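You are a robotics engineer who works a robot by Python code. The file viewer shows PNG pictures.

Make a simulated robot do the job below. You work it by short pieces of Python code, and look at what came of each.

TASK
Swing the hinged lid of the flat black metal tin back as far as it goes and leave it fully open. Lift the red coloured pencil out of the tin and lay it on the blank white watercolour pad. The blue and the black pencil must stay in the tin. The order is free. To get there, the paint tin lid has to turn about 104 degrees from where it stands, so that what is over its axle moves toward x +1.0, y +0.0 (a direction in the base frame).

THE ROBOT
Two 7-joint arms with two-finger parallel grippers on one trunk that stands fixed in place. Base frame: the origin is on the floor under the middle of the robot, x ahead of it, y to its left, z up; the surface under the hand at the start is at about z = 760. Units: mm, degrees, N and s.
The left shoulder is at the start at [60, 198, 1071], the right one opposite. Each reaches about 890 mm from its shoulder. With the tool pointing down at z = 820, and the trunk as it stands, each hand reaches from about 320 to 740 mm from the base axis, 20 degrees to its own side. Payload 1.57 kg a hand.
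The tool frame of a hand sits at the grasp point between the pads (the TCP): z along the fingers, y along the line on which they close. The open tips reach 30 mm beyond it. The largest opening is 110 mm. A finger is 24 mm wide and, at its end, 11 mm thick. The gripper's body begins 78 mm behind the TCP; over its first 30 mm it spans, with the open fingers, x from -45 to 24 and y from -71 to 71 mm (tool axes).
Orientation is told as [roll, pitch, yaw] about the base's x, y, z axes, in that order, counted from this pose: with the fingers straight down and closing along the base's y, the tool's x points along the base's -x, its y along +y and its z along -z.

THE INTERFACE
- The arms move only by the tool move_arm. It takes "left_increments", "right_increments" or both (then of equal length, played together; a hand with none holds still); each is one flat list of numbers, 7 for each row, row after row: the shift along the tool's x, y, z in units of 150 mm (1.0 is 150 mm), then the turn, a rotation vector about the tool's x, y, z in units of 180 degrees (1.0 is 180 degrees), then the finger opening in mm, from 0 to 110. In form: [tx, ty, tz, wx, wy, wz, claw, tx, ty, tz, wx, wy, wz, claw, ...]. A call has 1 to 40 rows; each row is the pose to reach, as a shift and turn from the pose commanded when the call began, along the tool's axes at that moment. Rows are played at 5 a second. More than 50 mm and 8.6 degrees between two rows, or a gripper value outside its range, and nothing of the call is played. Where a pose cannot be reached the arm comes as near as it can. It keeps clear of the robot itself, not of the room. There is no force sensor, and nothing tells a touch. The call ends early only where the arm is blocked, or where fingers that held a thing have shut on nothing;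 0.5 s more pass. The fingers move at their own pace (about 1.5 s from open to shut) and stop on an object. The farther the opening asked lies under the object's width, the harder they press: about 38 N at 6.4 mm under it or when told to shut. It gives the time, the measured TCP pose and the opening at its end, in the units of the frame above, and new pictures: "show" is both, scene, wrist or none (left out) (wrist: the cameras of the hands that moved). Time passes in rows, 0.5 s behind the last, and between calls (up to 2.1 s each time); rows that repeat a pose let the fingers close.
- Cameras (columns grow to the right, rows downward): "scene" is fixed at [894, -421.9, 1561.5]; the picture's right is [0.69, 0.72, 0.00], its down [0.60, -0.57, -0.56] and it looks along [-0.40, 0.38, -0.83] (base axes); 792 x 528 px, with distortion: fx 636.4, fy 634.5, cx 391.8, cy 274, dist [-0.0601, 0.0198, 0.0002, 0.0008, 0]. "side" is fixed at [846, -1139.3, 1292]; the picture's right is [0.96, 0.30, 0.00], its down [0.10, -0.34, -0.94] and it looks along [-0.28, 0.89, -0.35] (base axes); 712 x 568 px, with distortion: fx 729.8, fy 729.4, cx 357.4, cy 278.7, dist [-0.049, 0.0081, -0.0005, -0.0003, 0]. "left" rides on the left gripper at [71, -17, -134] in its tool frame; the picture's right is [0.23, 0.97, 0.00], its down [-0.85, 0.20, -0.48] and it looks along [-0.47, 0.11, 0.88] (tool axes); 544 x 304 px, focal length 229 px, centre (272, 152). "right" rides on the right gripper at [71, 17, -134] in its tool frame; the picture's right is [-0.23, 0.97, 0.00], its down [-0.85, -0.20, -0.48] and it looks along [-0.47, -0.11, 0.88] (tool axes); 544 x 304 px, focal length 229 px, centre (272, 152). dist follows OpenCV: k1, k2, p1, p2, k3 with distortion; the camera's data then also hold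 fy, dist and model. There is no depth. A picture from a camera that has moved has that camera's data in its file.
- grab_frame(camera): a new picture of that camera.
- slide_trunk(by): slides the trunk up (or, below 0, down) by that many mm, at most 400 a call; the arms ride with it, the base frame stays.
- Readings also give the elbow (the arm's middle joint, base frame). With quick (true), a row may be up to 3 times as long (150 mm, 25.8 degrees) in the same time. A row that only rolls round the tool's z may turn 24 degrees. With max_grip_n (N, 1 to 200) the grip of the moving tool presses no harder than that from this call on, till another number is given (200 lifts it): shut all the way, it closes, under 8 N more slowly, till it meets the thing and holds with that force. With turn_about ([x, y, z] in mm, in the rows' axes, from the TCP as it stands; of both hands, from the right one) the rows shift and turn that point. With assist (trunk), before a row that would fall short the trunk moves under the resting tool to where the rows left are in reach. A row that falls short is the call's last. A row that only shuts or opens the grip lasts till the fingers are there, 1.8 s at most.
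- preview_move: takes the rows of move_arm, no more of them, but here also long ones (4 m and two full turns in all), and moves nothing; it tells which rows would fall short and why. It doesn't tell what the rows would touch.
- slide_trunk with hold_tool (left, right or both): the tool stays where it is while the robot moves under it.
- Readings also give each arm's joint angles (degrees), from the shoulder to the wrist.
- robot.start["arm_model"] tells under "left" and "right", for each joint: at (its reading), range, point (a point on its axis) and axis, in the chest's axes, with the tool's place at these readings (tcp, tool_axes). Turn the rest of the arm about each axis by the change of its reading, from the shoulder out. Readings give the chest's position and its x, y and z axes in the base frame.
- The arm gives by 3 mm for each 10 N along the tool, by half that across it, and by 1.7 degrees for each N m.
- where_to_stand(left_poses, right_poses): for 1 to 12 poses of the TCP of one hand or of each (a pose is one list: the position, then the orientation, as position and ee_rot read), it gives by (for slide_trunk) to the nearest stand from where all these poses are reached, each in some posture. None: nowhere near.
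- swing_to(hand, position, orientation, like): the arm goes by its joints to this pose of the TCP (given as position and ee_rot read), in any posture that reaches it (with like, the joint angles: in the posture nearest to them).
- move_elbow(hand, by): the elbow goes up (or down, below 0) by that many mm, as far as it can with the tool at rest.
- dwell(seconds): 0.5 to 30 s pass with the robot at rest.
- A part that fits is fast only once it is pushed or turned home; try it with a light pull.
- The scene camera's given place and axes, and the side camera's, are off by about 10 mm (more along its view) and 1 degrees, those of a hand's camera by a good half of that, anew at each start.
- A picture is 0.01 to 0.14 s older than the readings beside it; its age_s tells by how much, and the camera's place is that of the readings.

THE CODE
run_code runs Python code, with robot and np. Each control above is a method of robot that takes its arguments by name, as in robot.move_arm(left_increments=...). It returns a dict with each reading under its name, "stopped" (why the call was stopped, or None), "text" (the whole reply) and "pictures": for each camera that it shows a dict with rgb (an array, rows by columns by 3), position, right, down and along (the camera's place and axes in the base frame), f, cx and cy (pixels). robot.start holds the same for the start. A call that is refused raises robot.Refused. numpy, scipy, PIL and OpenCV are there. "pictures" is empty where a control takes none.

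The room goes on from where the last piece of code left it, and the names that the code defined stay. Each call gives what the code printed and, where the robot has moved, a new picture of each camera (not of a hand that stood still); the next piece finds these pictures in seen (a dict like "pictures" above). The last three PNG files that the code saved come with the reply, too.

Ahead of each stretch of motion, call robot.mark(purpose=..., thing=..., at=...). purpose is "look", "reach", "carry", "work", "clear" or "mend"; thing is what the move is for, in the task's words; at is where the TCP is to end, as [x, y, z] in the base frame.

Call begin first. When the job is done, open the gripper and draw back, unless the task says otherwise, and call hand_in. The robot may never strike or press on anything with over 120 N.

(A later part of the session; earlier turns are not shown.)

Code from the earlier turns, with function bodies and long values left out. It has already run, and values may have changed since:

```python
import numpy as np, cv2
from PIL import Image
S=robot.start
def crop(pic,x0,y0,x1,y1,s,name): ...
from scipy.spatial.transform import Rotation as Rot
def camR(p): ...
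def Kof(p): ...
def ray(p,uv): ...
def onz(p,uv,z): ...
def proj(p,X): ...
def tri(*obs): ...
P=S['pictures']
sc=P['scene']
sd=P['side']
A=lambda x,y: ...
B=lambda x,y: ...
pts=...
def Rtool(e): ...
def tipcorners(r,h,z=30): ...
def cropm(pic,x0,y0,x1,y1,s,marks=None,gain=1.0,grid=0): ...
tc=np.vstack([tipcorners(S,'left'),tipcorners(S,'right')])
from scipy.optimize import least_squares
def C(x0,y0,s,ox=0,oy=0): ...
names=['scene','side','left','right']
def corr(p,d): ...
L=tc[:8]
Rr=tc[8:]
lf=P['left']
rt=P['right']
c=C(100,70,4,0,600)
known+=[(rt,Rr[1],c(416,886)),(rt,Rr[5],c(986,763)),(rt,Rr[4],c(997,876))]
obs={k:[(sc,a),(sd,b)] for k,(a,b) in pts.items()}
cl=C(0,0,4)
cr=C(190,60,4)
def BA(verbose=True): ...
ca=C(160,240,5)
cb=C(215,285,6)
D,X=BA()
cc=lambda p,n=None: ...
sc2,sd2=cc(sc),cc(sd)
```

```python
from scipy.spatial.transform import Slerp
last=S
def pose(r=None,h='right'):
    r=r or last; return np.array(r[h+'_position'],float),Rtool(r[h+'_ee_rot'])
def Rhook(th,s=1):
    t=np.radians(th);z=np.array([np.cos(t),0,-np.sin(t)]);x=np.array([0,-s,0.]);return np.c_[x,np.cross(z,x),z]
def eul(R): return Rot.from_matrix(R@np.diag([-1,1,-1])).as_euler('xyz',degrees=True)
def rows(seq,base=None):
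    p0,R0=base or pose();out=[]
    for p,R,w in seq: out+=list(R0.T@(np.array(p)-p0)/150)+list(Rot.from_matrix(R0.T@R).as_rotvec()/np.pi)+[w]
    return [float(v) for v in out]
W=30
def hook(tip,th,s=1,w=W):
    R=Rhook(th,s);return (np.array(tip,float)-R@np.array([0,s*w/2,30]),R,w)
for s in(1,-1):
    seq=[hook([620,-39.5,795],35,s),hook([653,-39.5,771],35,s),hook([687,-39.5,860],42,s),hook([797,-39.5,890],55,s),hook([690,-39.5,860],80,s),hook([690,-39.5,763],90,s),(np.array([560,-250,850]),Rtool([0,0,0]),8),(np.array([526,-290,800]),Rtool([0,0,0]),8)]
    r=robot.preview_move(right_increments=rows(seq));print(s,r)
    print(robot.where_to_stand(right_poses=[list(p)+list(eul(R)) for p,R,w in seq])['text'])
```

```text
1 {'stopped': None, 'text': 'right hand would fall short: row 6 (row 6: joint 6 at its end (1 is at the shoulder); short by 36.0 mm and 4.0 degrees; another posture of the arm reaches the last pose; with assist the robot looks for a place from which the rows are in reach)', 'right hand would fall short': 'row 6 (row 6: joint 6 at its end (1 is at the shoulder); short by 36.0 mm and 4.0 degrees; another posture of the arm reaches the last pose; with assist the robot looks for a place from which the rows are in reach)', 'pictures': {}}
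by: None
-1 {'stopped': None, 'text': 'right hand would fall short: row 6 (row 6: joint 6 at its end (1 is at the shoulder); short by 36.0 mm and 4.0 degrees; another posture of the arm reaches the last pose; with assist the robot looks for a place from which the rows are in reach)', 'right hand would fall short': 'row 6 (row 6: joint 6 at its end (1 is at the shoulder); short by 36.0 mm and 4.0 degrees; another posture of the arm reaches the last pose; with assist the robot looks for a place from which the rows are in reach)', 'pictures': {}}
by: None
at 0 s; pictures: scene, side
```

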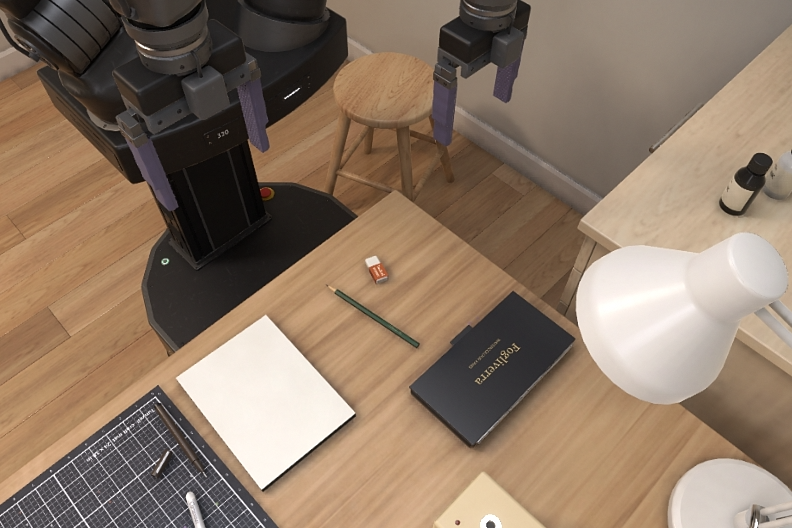

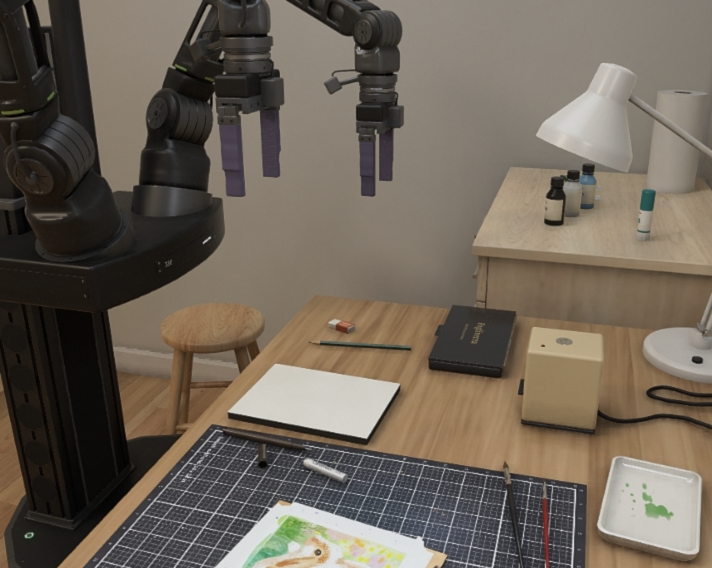

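```python
base=[hook([620,-39.5,795],35),hook([653,-39.5,771],35),hook([687,-39.5,860],42),hook([797,-39.5,890],55)]
for x in(670,690,710,730,750):
  for th in(90,85,80,75,70):
    seq=base+[hook([x-10,-39.5,820],th,1,0),hook([x,-39.5,763],th,1,0),hook([x-10,-39.5,820],th,1,0),(np.array([560,-250,850]),Rtool([0,0,0]),8),(np.array([526,-290,800]),Rtool([0,0,0]),8)]
    r=robot.preview_move(right_increments=rows(seq));print(x,th,r['text'][:140])
    if 'short' not in r['text']: break
```

```text
670 90 every row is in reach
690 90 every row is in reach
710 90 right hand would fall short: row 5, 6, 7 (row 5: joint 6 at its end (1 is at the shoulder); short by 23.0 mm and 7.0 degrees; another postur
710 85 every row is in reach
730 90 right hand would fall short: row 5, 6, 7, 8 (row 5: the arm is stretched; short by 44.0 mm and 17.0 degrees; another posture of the arm reac
730 85 right hand would fall short: row 5, 6, 7 (row 5: joint 6 at its end (1 is at the shoulder); short by 15.0 mm and 5.0 degrees; another postur
730 80 every row is in reach
750 90 right hand would fall short: row 5, 6, 7, 8 (row 5: the arm is stretched; short by 52.0 mm and 22.0 degrees; another posture of the arm reac
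750 85 right hand would fall short: row 5, 6, 7, 8 (row 5: the arm is stretched; short by 39.0 mm and 13.0 degrees; another posture of the arm reac
750 80 right hand would fall short: row 5, 6, 7 (row 5: the arm is stretched; short by 8.0 mm and 2.0 degrees; another posture of the arm reaches t
750 75 every row is in reach
at 0 s; pictures: scene, side
```

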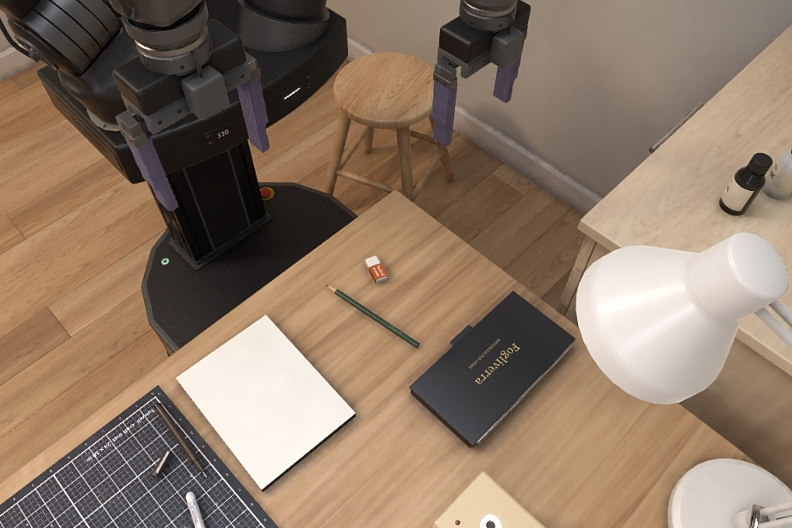

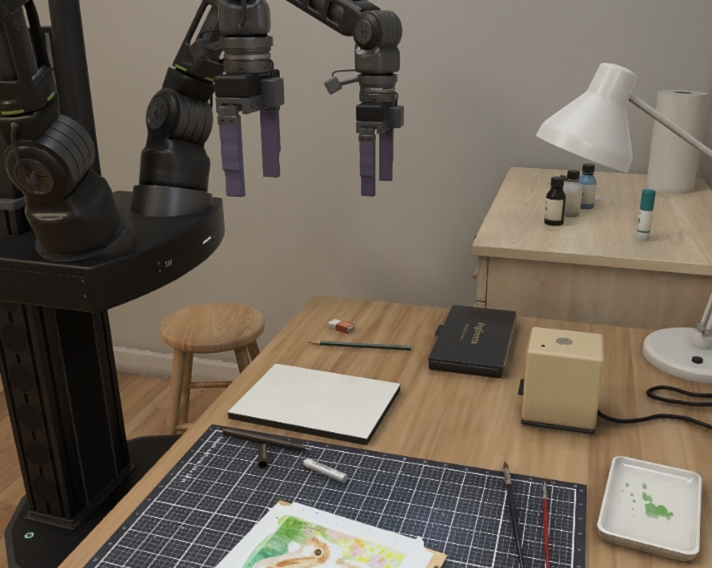

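```python
def ease(n,a=.25):
    t=(np.arange(n)+.5)/n;v=np.minimum(1,np.minimum(t,1-t)/a);return np.cumsum(v)/v.sum()
def seg(a,b,n,via=None):
    sl=Slerp([0,1],Rot.from_matrix([a[1],b[1]]));out=[]
    for u in np.clip(ease(n),0,1):
        p=(1-u)*a[0]+u*b[0] if via is None else (1-u)**2*a[0]+2*u*(1-u)*np.array(via)+u*u*b[0]
        out.append((p,sl(u).as_matrix(),(1-u)*a[2]+u*b[2]))
    return out
def go(seq,**kw):
    global last
    rw=rows(seq);pv=robot.preview_move(right_increments=rw)
    if 'short' in pv['text']: print('NOT MOVED',pv['text']);return
    last=robot.move_arm(right_increments=rw,**kw);print(last['text'])
    p,R=pose();print('err',(p-seq[-1][0]).round(1),np.degrees(Rot.from_matrix(R.T@seq[-1][1]).magnitude()).round(2));return last
tgt=hook([630,-39.5,787],35)
robot.mark(purpose='reach',thing='lid of the tin',at=[float(v) for v in tgt[0]])
r1=go(seg((*pose(),110),tgt,17))
```

```text
time: 4.0
left_position: [498.4, 127.7, 1001.4]
left_ee_rot: [0.0, 0.1, 0.1]
left_gripper_width: 110.1
left_joint angles: [-20.8, 21.4, -5.5, 98.4, -18.8, 67.0, 24.0]
left_elbow: [194.9, 244.8, 1344.6]
right_position: [614.3, -36.9, 815.9]
right_ee_rot: [-55.1, 0.1, 90.0]
right_gripper_width: 30.1
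right_joint angles: [-19.3, 52.8, -1.7, 115.4, -143.9, 47.0, 59.1]
right_elbow: [309.8, -169.5, 1249.2]
right joints allow a turn about the tool's z of: [180.0, -290.0]
trunk travel left (down, up): [-519.0, 71.0]
chest position: [2.4, 0.8, 1071.5]
chest axes: [[1.0, 0.0, -0.002], [0.0, 1.0, -0.0003], [0.002, 0.0003, 1.0]]
err [ 0.3  2.6 -0.6] 0.14
at 4 s; pictures: scene, right, side
```

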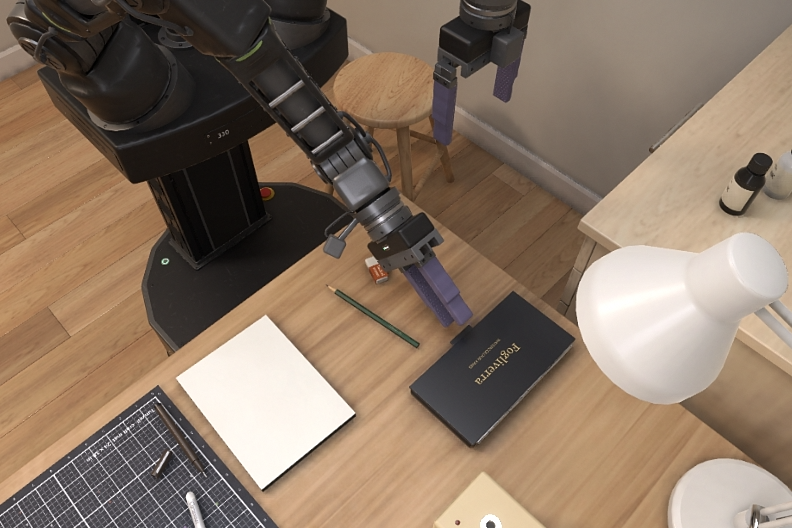

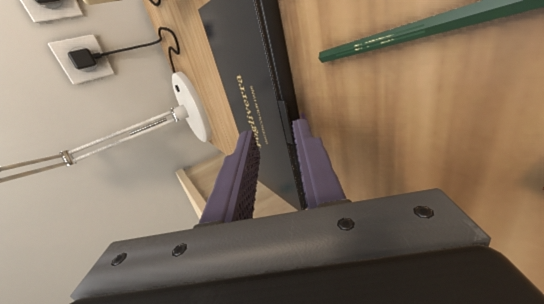

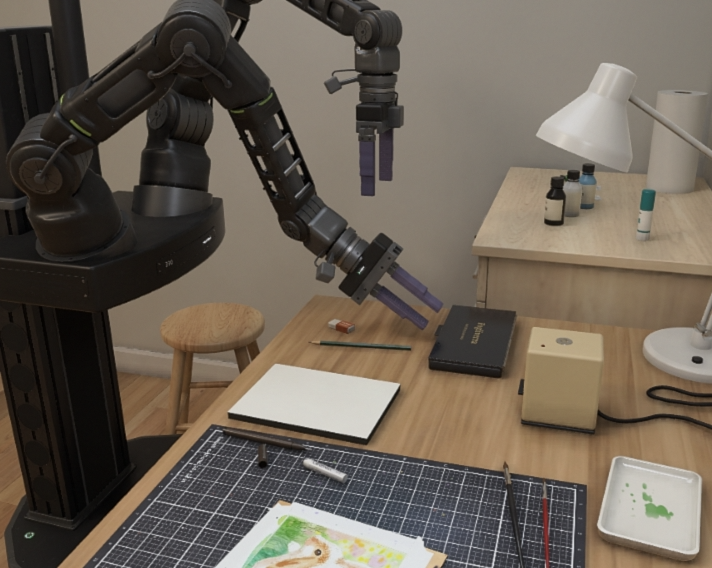

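```python
def snap():
    Q={k:dict(v) for k,v in seen.items()}
    for k in Q:Q[k]['name']=k
    return Q
Q1=snap();t1=tipcorners(last,'right')
mk=np.vstack([t1]+[X[k] for k in('tabR','tabL','nearR','nearL','gp end','farR','botnearR')])
Image.fromarray(cropm(cc(Q1['right']),190,0,350,170,7,mk,1.8)).save('a.png')
Image.fromarray(cropm(cc(Q1['side']),385,280,470,375,12,mk,1.5)).save('b.png')
Image.fromarray(cropm(cc(Q1['scene']),405,280,495,360,12,mk,1.5)).save('c.png')
```

```text
at 4 s; pictures: a.png, b.png, c.png
```

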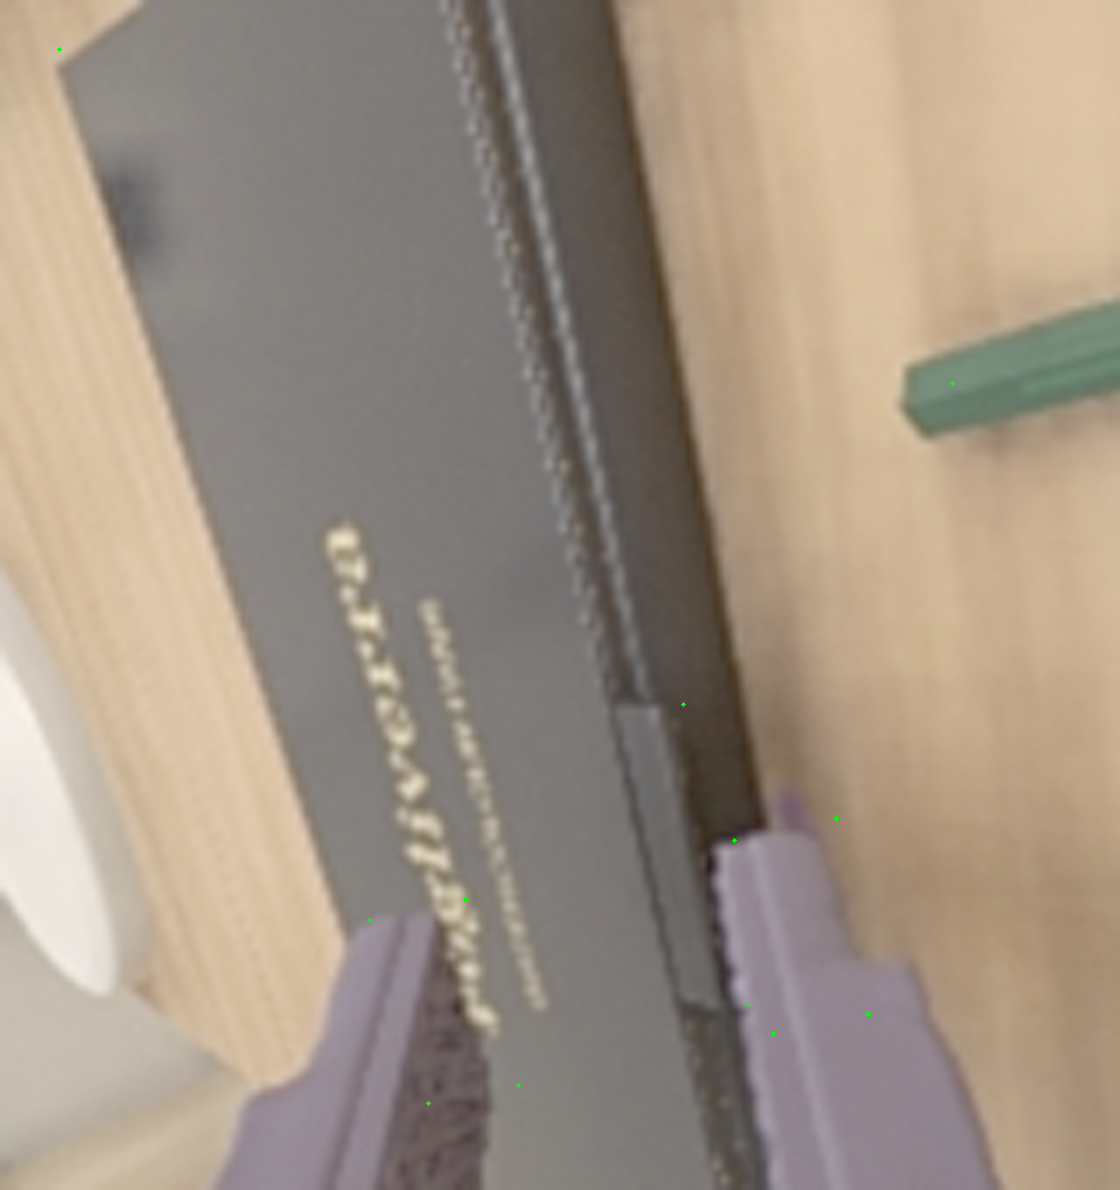

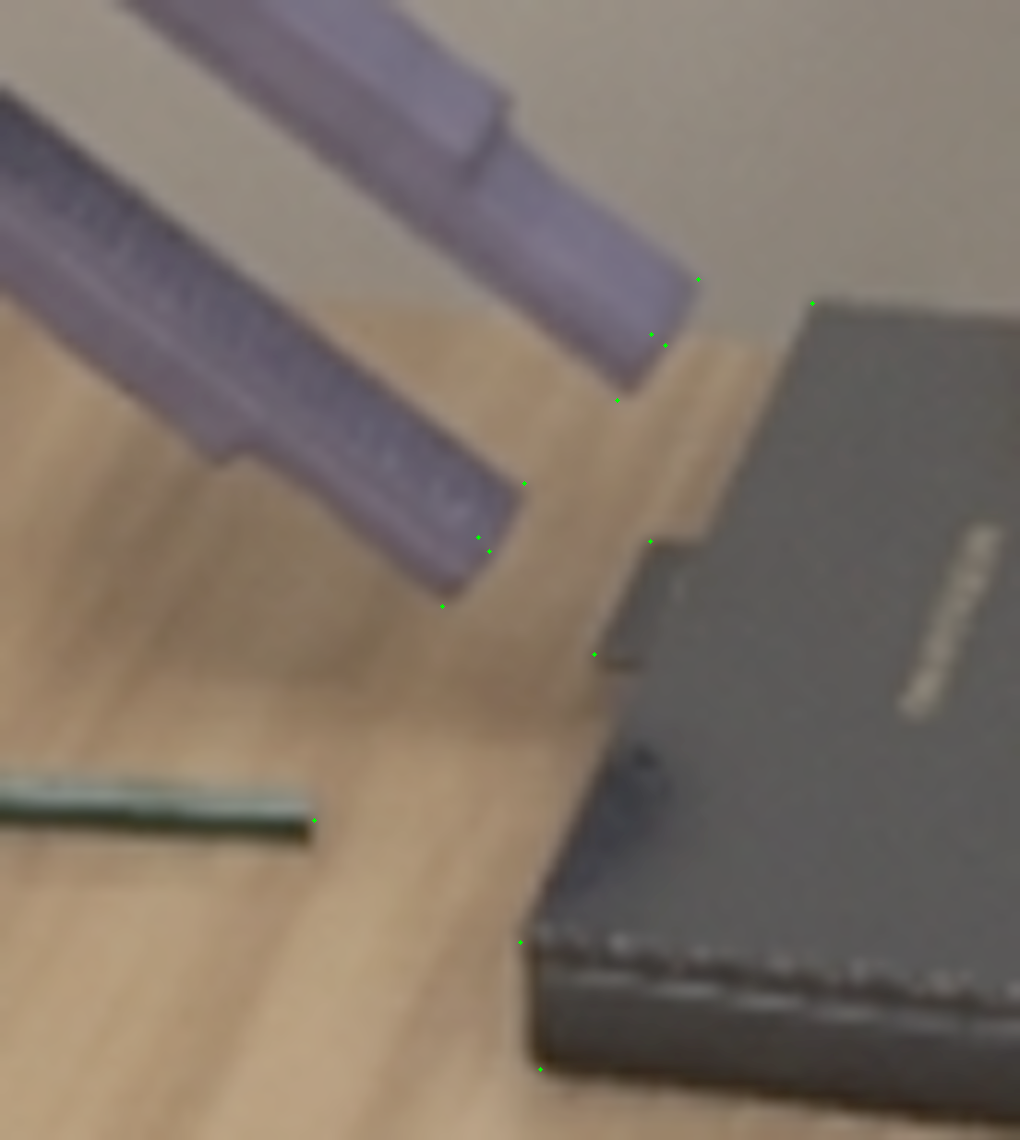

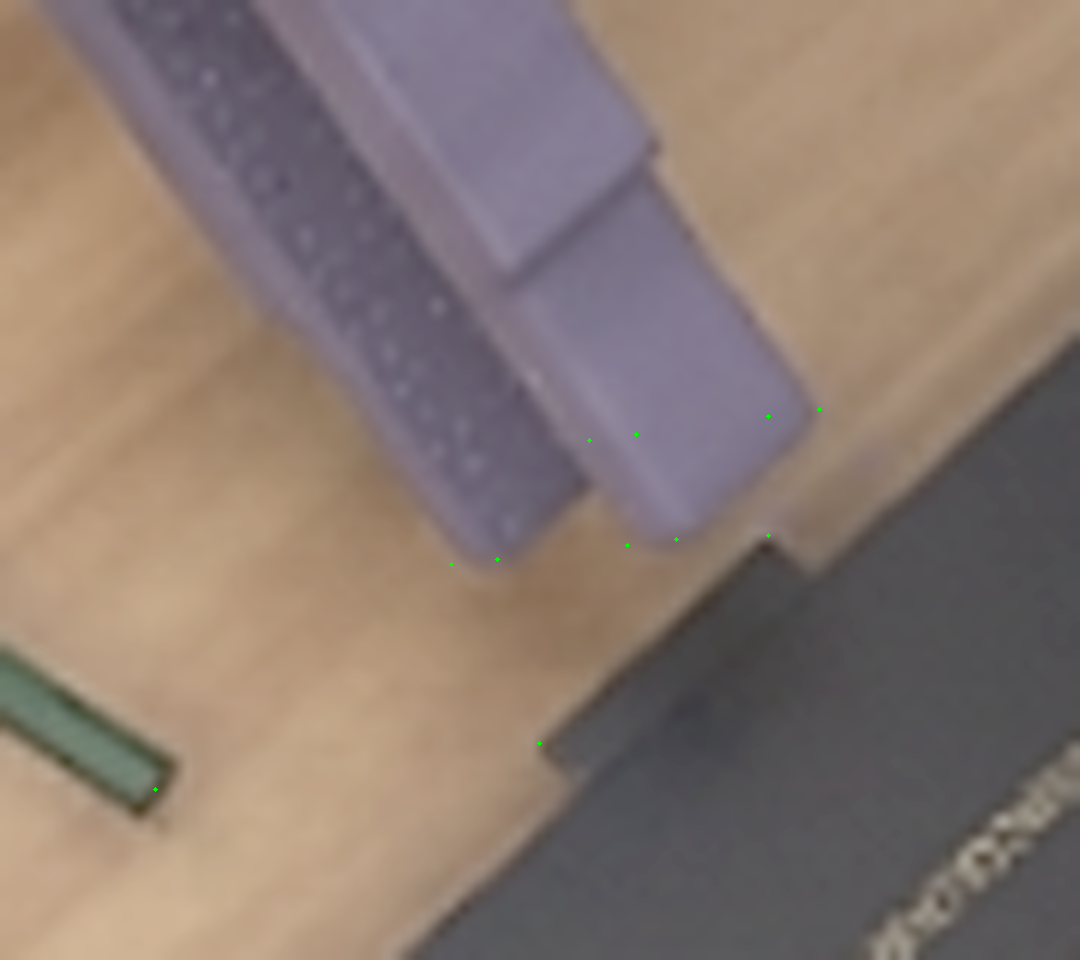

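```python
g=robot.grab_frame(camera='right');print(g['text'],g.keys())
p0,R0=pose(S);camT=R0.T@(rt['position']-p0);camRt=camR(rt)@R0
def pose_from_cam(pic):
    R=np.linalg.inv(camR(pic))@camRt;R=Rot.from_matrix(R).as_matrix();return pic['position']-R@camT,R
for pic in(Q1['right'],g['pictures']['right']):
    p,R=pose_from_cam(pic);print(p.round(1),eul(R).round(2),(p+R@[0,15,30]).round(1))
print(camT)
```

```text
taken dict_keys(['stopped', 'text', 'taken', 'pictures'])
[614.  -36.3 818.7] [-5.509e+01  8.000e-02  8.976e+01] [630.1 -36.4 789.3]
[614.  -36.3 818.7] [-5.509e+01  8.000e-02  8.976e+01] [630.1 -36.4 789.3]
[  72.59494876   17.17413548 -133.04740691]
at 4 s; pictures: none, as the robot has not moved
```

```python
H=np.array([769,-38.5,777.5])
def lidpt(r,h,phi):
    f=np.radians(phi);return H+np.array([-r*np.cos(f)+h*np.sin(f),0,r*np.sin(f)+h*np.cos(f)])
def lidpose(phi):
    th=np.interp(phi,[0,35,104],[35,36,58]);s=np.interp(phi,[0,8,35],[7,7,10]);t=np.radians(th)
    tip=lidpt(121.6,-2.7,phi)+s*np.array([np.cos(t),0,-np.sin(t)]) if phi<th else lidpt(121.6-s,-2.7,phi)
    return hook(tip,th)
seq=[hook([x,-38.5,z],35) for x,z in[(631.5,783.5),(634,778),(638,773),(642.5,770.8),(646.5,770.3),(650,770.3),(652,770.3),(652.8,770.8)]]
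seq+=[lidpose(f) for f in(1,2.5,4.5,7.5,11,15,20,25,29.5,33,35)]
robot.mark(purpose='work',thing='lid of the tin',at=[float(v) for v in seq[-1][0]])
r2=go(seq)
```

```text
time: 8.9
left_position: [498.5, 127.6, 1001.3]
left_ee_rot: [0.0, 0.1, 0.1]
left_gripper_width: 110.1
left_joint angles: [-20.8, 21.4, -5.5, 98.4, -18.8, 67.0, 24.0]
left_elbow: [194.9, 244.8, 1344.6]
right_position: [659.8, -39.0, 868.7]
right_ee_rot: [-53.8, -0.1, 90.0]
right_gripper_width: 30.1
right_joint angles: [-21.0, 47.4, -3.6, 108.4, -134.0, 35.8, 47.4]
right_elbow: [294.4, -176.8, 1271.6]
right joints allow a turn about the tool's z of: [190.0, -280.0]
trunk travel left (down, up): [-519.0, 71.0]
chest position: [2.5, 0.8, 1071.5]
chest axes: [[1.0, 0.0, -0.002], [0.0, 1.0, -0.0003], [0.002, 0.0003, 1.0]]
err [-0.7 -0.5 -0.2] 0.22
at 9 s; pictures: scene, right, side
```

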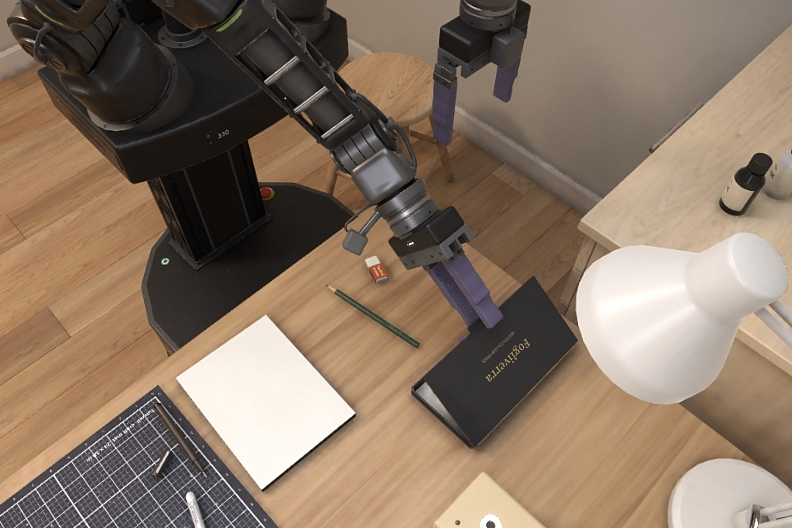

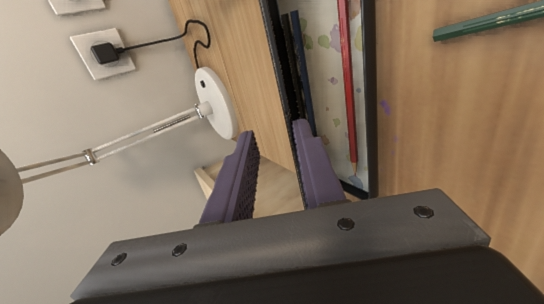

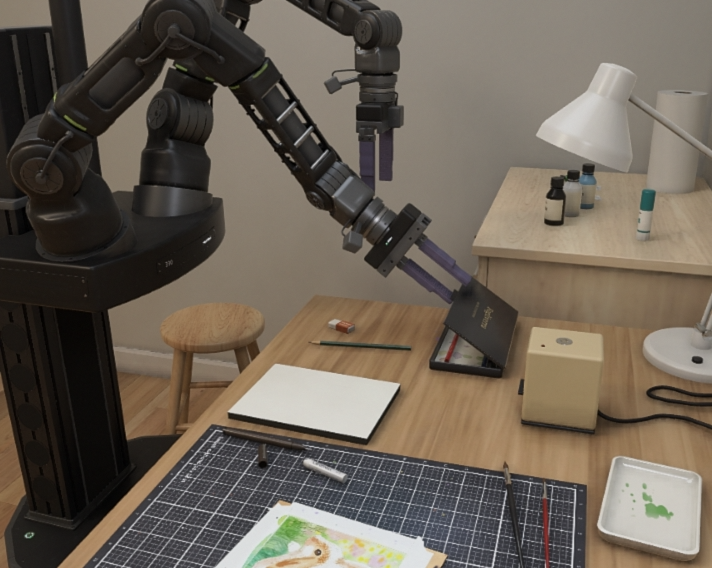

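```python
Q2=snap();t2=tipcorners(last,'right')
def lidmarks(phi): 
    o=[]
    for r,h,ys in((121.6,0,(-59.3,-19.6)),(113.8,1,(-147.6,68.5))):
        for y in ys: q=lidpt(r,h,phi);q[1]=y;o.append(q)
    return np.array(o)
mk=np.vstack([t2,lidmarks(35),X['botnearR'],X['botfarR'],X['gp end']])
Image.fromarray(cropm(cc(Q2['right']),220,0,460,210,5,mk,1.8)).save('a.png')
Image.fromarray(cropm(cc(Q2['side']),420,265,530,385,9,mk,1.5)).save('b.png')
Image.fromarray(cropm(cc(Q2['scene']),400,265,590,455,6,mk,1.5)).save('c.png')
p,R=pose_from_cam(Q2['right']);print(p,eul(R))
```

```text
[658.34137736 -38.8567866  870.93239158] [-53.92746801  -0.22888538  89.84980816]
at 9 s; pictures: a.png, b.png, c.png
```

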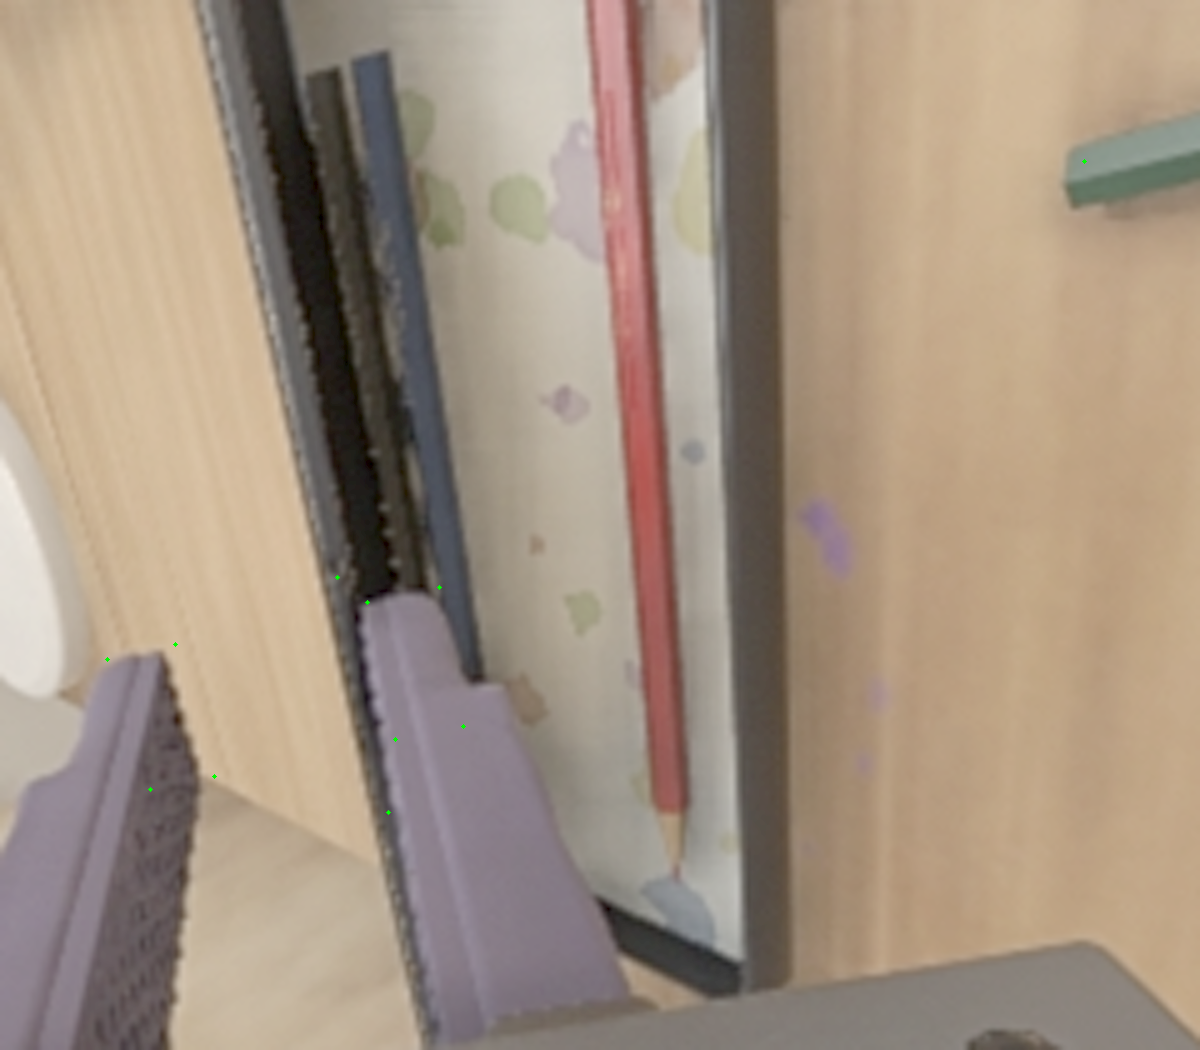

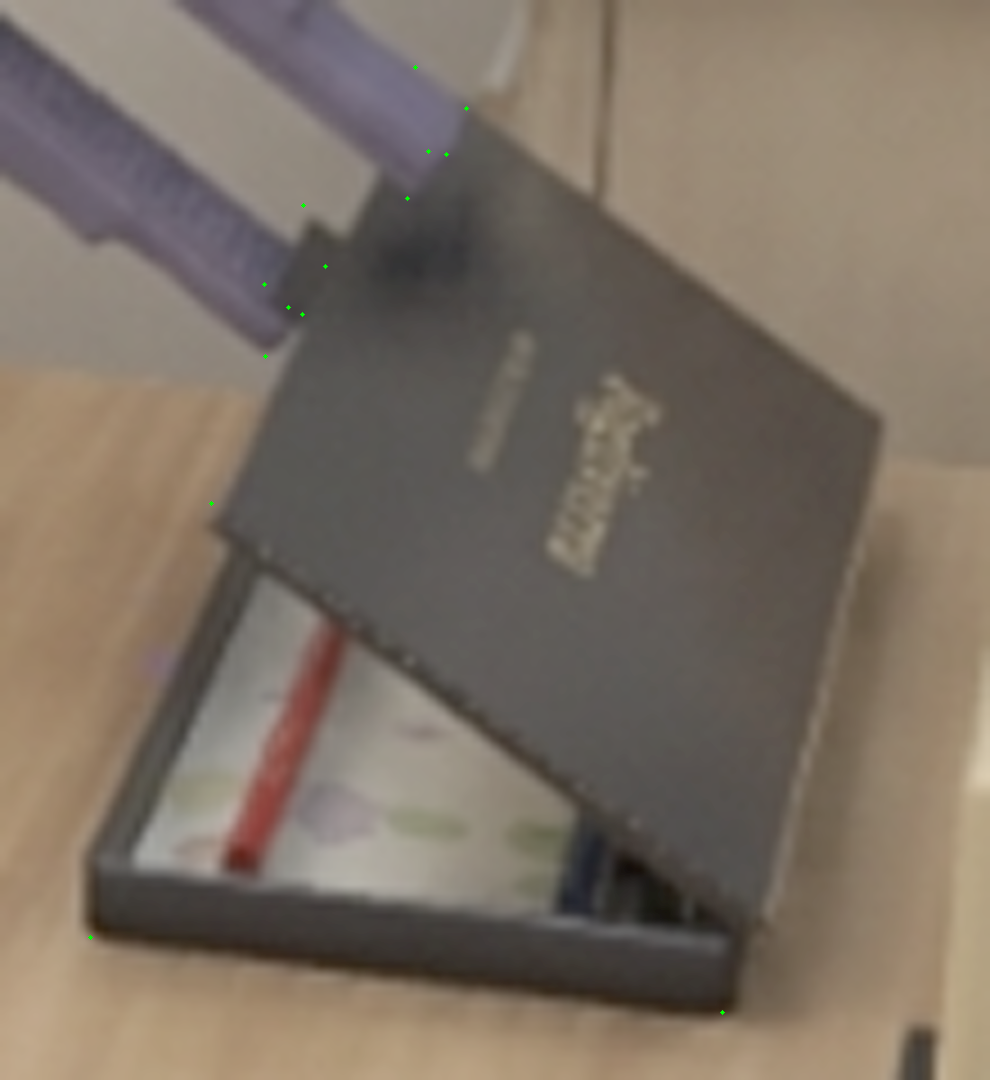

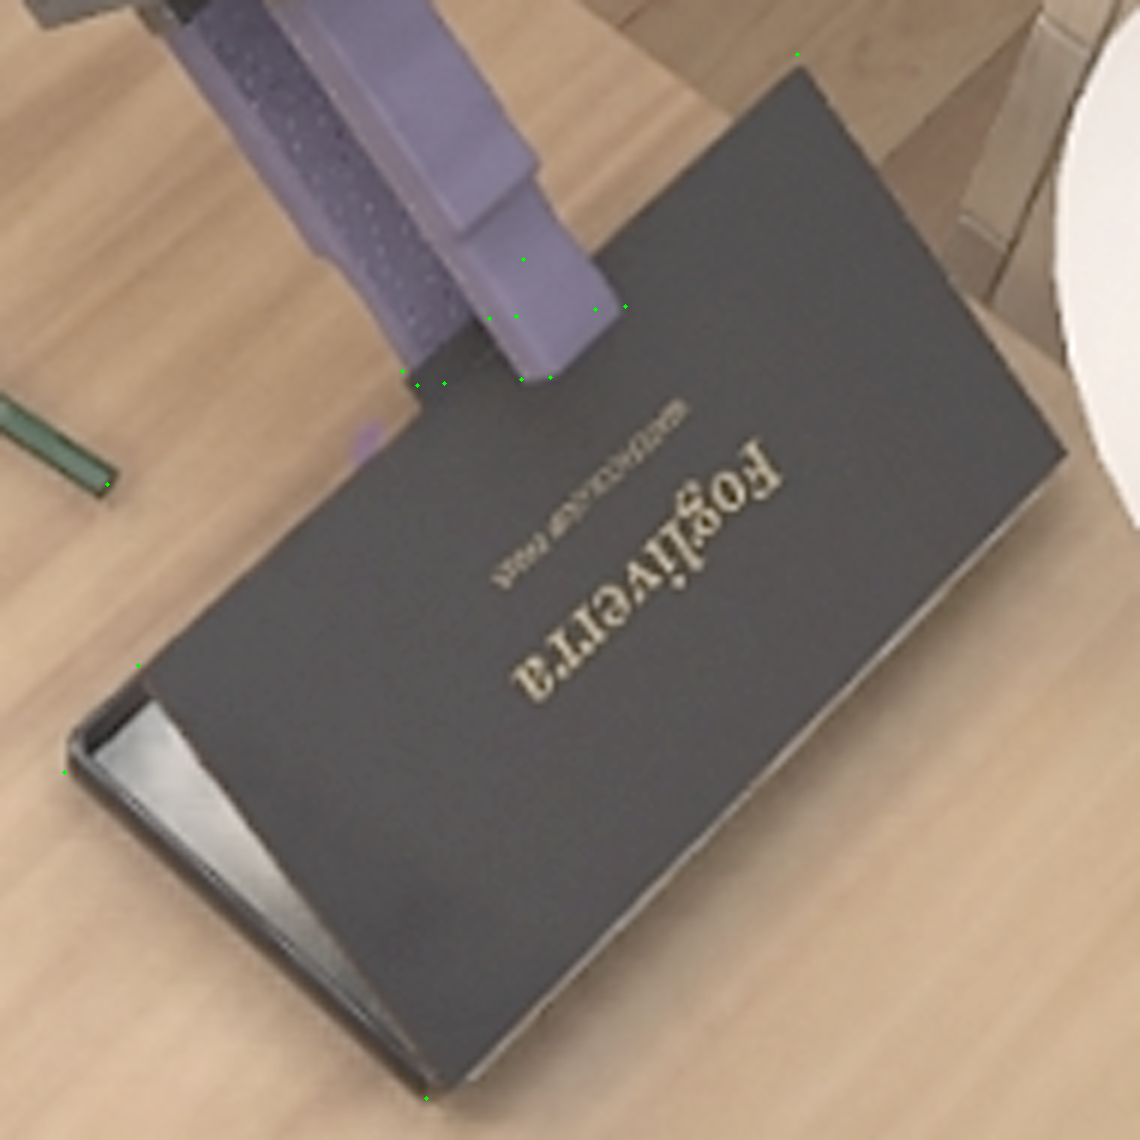

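```python
H=np.array([770.3,-38.8,777.0])
def lidpose2(phi): return hook(lidpt(112.8,-2.0,phi),np.interp(phi,[35,104],[36.2,58]))
seq=[lidpose2(34.3+u*(104.3-34.3)) for u in ease(17,.3)]
robot.mark(purpose='work',thing='lid of the tin',at=[float(v) for v in seq[-1][0]])
r3=go(seq)
```

```text
time: 12.6
left_position: [498.4, 127.6, 1001.4]
left_ee_rot: [0.0, 0.1, 0.1]
left_gripper_width: 110.1
left_joint angles: [-20.8, 21.3, -5.5, 98.5, -18.9, 67.0, 24.0]
left_elbow: [200.1, 248.1, 1345.3]
right_position: [792.1, -38.7, 922.5]
right_ee_rot: [-32.4, 0.1, 90.2]
right_gripper_width: 30.1
right_joint angles: [-10.3, 67.6, 14.1, 44.1, -51.2, 49.2, -55.6]
right_elbow: [352.6, -168.8, 1173.2]
right joints allow a turn about the tool's z of: [240.0, -120.0]
trunk travel left (down, up): [-519.0, 71.0]
chest position: [2.9, 0.8, 1071.5]
chest axes: [[1.0, 0.0, -0.0024], [0.0, 1.0, -0.0003], [0.0024, 0.0003, 1.0]]
err [-0.9  0.1  2.3] 0.46
at 13 s; pictures: scene, right, side
```

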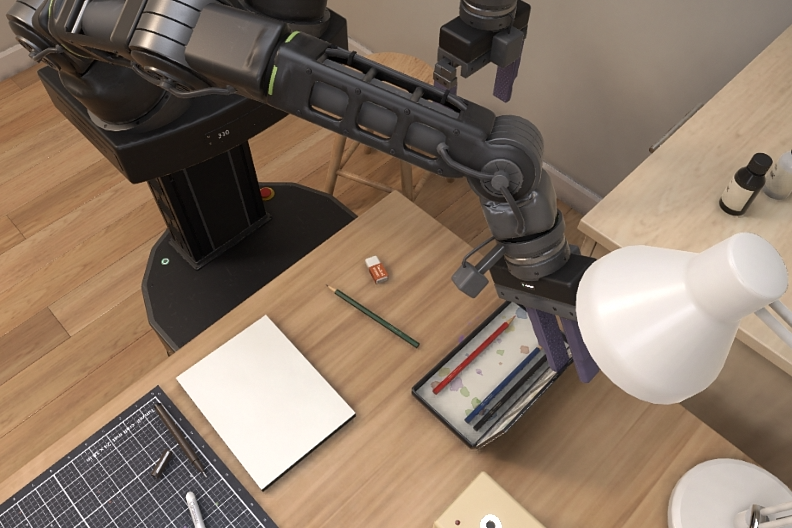

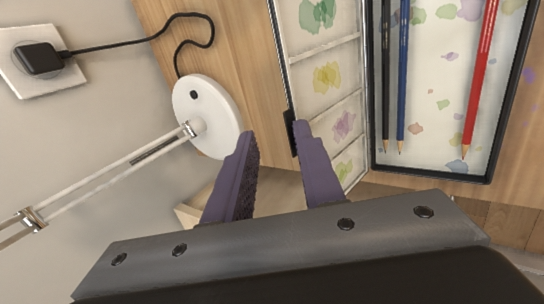

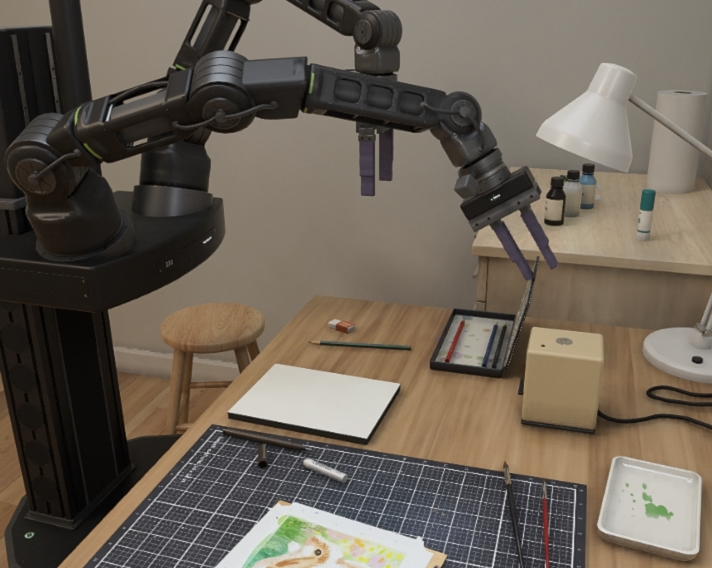

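```python
Q3=snap();t3=tipcorners(last,'right')
mk=np.vstack([t3,lidmarks(104),X['botnearR'],X['botfarR'],X['gp end']])
Image.fromarray(cropm(cc(Q3['right']),230,0,544,210,4,mk,1.4)).save('a.png')
Image.fromarray(cropm(cc(Q3['side']),420,240,565,385,8,mk,1.5)).save('b.png')
Image.fromarray(cropm(cc(Q3['scene']),400,285,605,460,6,mk,1.5)).save('c.png')
p,R=pose_from_cam(Q3['right']);print(p,eul(R))
```

```text
[791.86469516 -37.80219655 923.76381963] [-3.23729516e+01  4.92891724e-02  9.00612630e+01]
at 13 s; pictures: a.png, b.png, c.png
```

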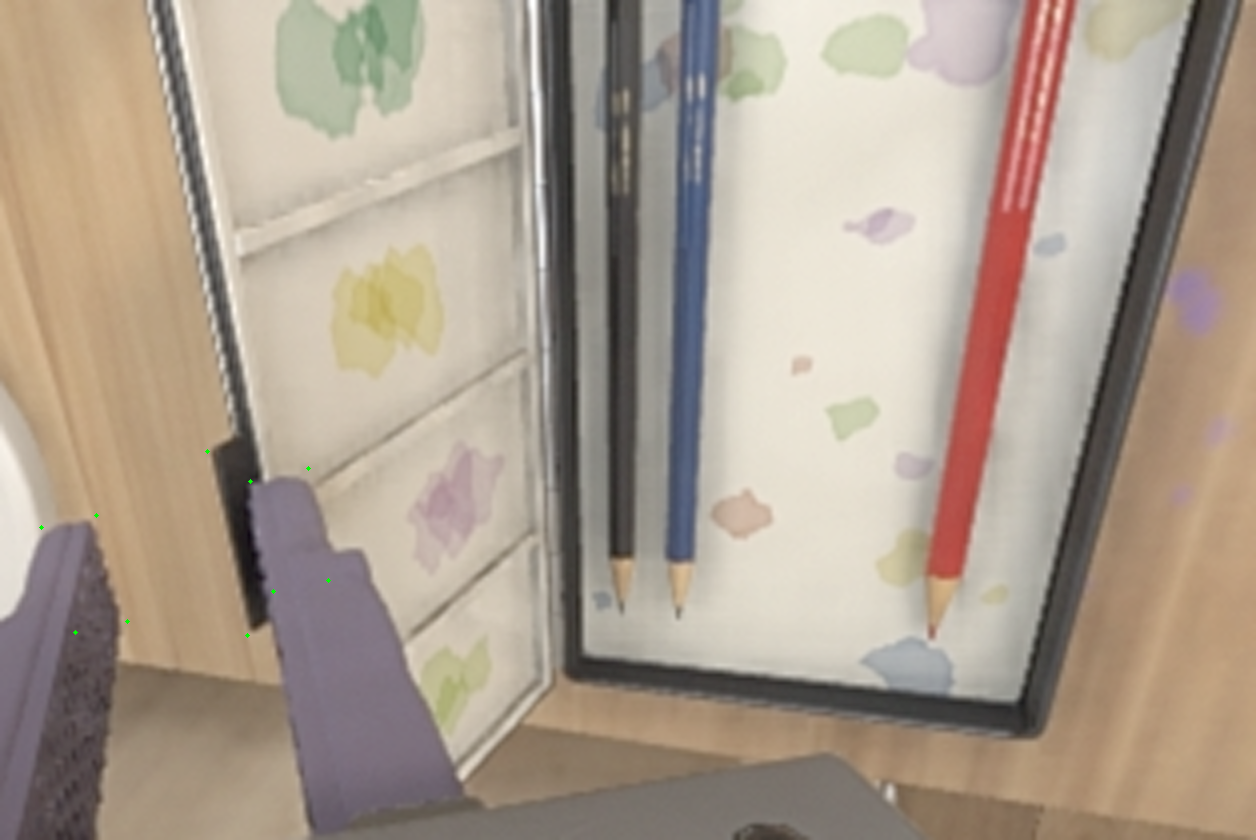

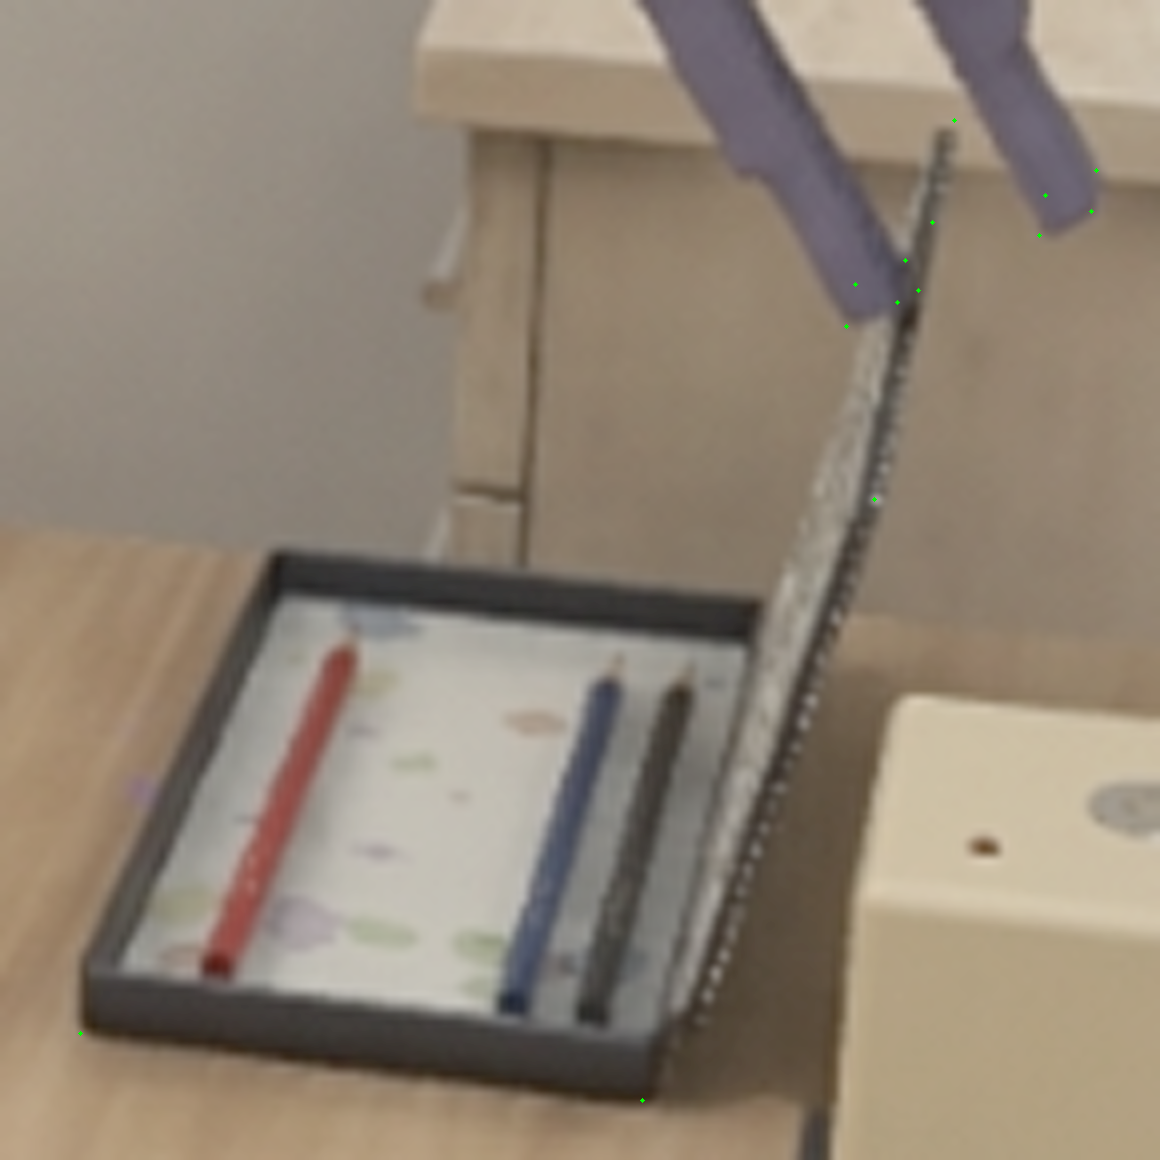

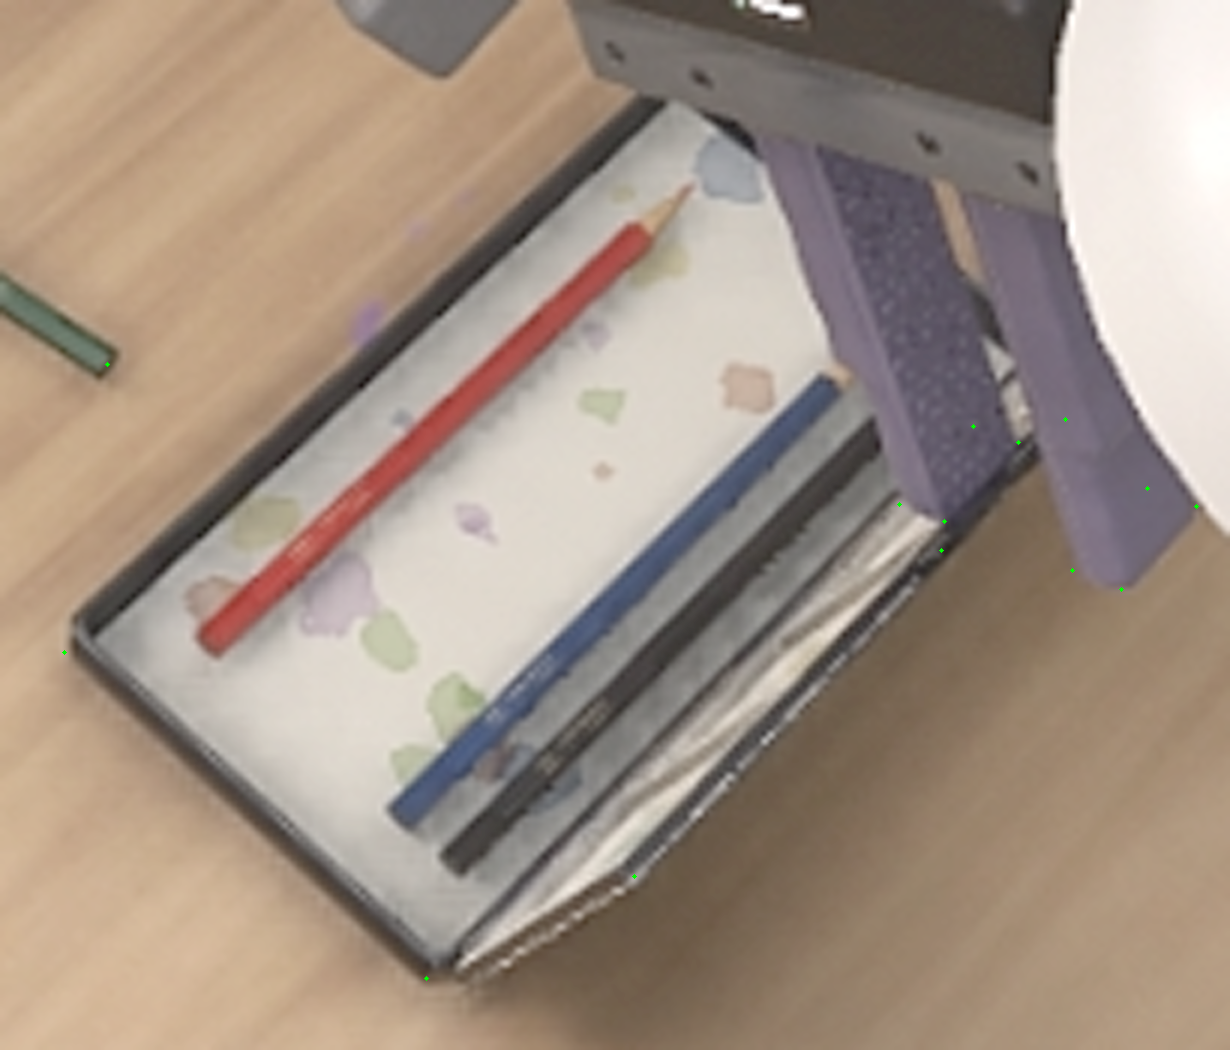

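```python
a=C(400,285,6);b=C(420,240,8);h=C(230,0,4);h2=C(220,0,5)
s3,d3,w3,w2=cc(Q3['scene']),cc(Q3['side']),cc(Q3['right']),cc(Q2['right'])
top=tri((s3,a(638,882)),(d3,b(875,517)));bot=tri((s3,a(474,987)),(d3,b(703,1028)));print(top,bot)
v=top[0]-bot[0];print(np.degrees(np.arctan2(v[2],-v[0])),np.linalg.norm(v))
v0=X['nearR']-X['farR'];print('closed',np.degrees(np.arctan2(v0[2],-v0[0])))
print('end',tri((s3,a(209,644)),(d3,b(217,966))))
print('neck',tri((s3,a(645,230)),(d3,b(345,655))),tri((s3,a(645,230)),(d3,b(345,655)),(w3,h(944,578)),(w2,h2(672,810))))
print('tip',tri((s3,a(695,183)),(w3,h(931,640)),(w2,h2(676,882))))
print('spot',tri((s3,a(603,471)),(d3,b(460,797))),tri((s3,a(603,471)),(d3,b(460,797)),(w3,h(801,366)),(w2,h2(537,545))))
print('spot2',tri((s3,a(473,519)),(d3,b(379,852))),tri((s3,a(473,519)),(d3,b(379,852)),(w3,h(885,226)),(w2,h2(568,404))))
print('desk spot',tri((s3,a(420,228)),(w3,h(1217,432)),(w2,h2(878,695))))
print('rim corner',tri((s3,a(72,628)),(d3,b(86,968))))
print('rim corner L',tri((w3,h(1040,735)),(d3,b(274,551))))
for uv in((95,637),(385,368),(672,102)):print('wall foot',onz(s3,a(*uv),762).round(1))
for uv in((1185,10),(1100,370),(1020,703)):print('wall foot hand',onz(w3,h(*uv),762).round(1))
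for uv in((1047,10),(992,330),(944,578)):print('pencil hand',onz(w3,h(*uv),765.5).round(1))
for uv in((209,644),(645,230),(695,183)):print('pencil scene',onz(s3,a(*uv),765.5).round(1))
```

```text
(array([ 799.2, -146.3,  883.2]), [np.float64(0.2), np.float64(0.2)]) (array([ 775.8, -146.2,  777.3]), [np.float64(0.3), np.float64(0.3)])
102.46004593056693 108.45450659147374
closed -1.4237189294022716
end (array([ 680.9, -125. ,  766.5]), [np.float64(0.4), np.float64(0.4)])
neck (array([681.4,  26.3, 767.5]), [np.float64(0.3), np.float64(0.3)]) (array([680.9,  27.8, 766.8]), [np.float64(1.1), np.float64(0.0), np.float64(0.7), np.float64(0.5)])
tip (array([681. ,  46.3, 767.2]), [np.float64(1.1), np.float64(0.4), np.float64(0.9)])
spot (array([714.3, -27.5, 762.3]), [np.float64(0.3), np.float64(0.3)]) (array([714.3, -26.3, 762.2]), [np.float64(1.0), np.float64(0.5), np.float64(0.6), np.float64(0.8)])
spot2 (array([701.7, -58.2, 762.6]), [np.float64(0.2), np.float64(0.2)]) (array([701.5, -57. , 762.2]), [np.float64(0.9), np.float64(0.2), np.float64(0.6), np.float64(0.6)])
desk spot (array([640.8,  -6.7, 759.8]), [np.float64(0.9), np.float64(0.6), np.float64(0.4)])
rim corner (array([ 659. , -146.4,  773.7]), [np.float64(0.3), np.float64(0.3)])
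rim corner L (array([657.6,  68.4, 772.2]), [np.float64(0.5), np.float64(0.5)])
wall foot [ 661.  -140.3  762. ]
wall foot [661.3 -43.1 762. ]
wall foot [661.7  62.2 762. ]
wall foot hand [661.7 -88.1 762. ]
wall foot hand [661.  -21.5 762. ]
wall foot hand [660.3  66.4 762. ]
pencil hand [681.1 -93.  765.5]
pencil hand [680.2 -32.7 765.5]
pencil hand [680.3  29.1 765.5]
pencil scene [ 681.  -124.7  765.5]
pencil scene [681.2  27.4 765.5]
pencil scene [681.3  46.1 765.5]
at 13 s; pictures: none, as the robot has not moved
```

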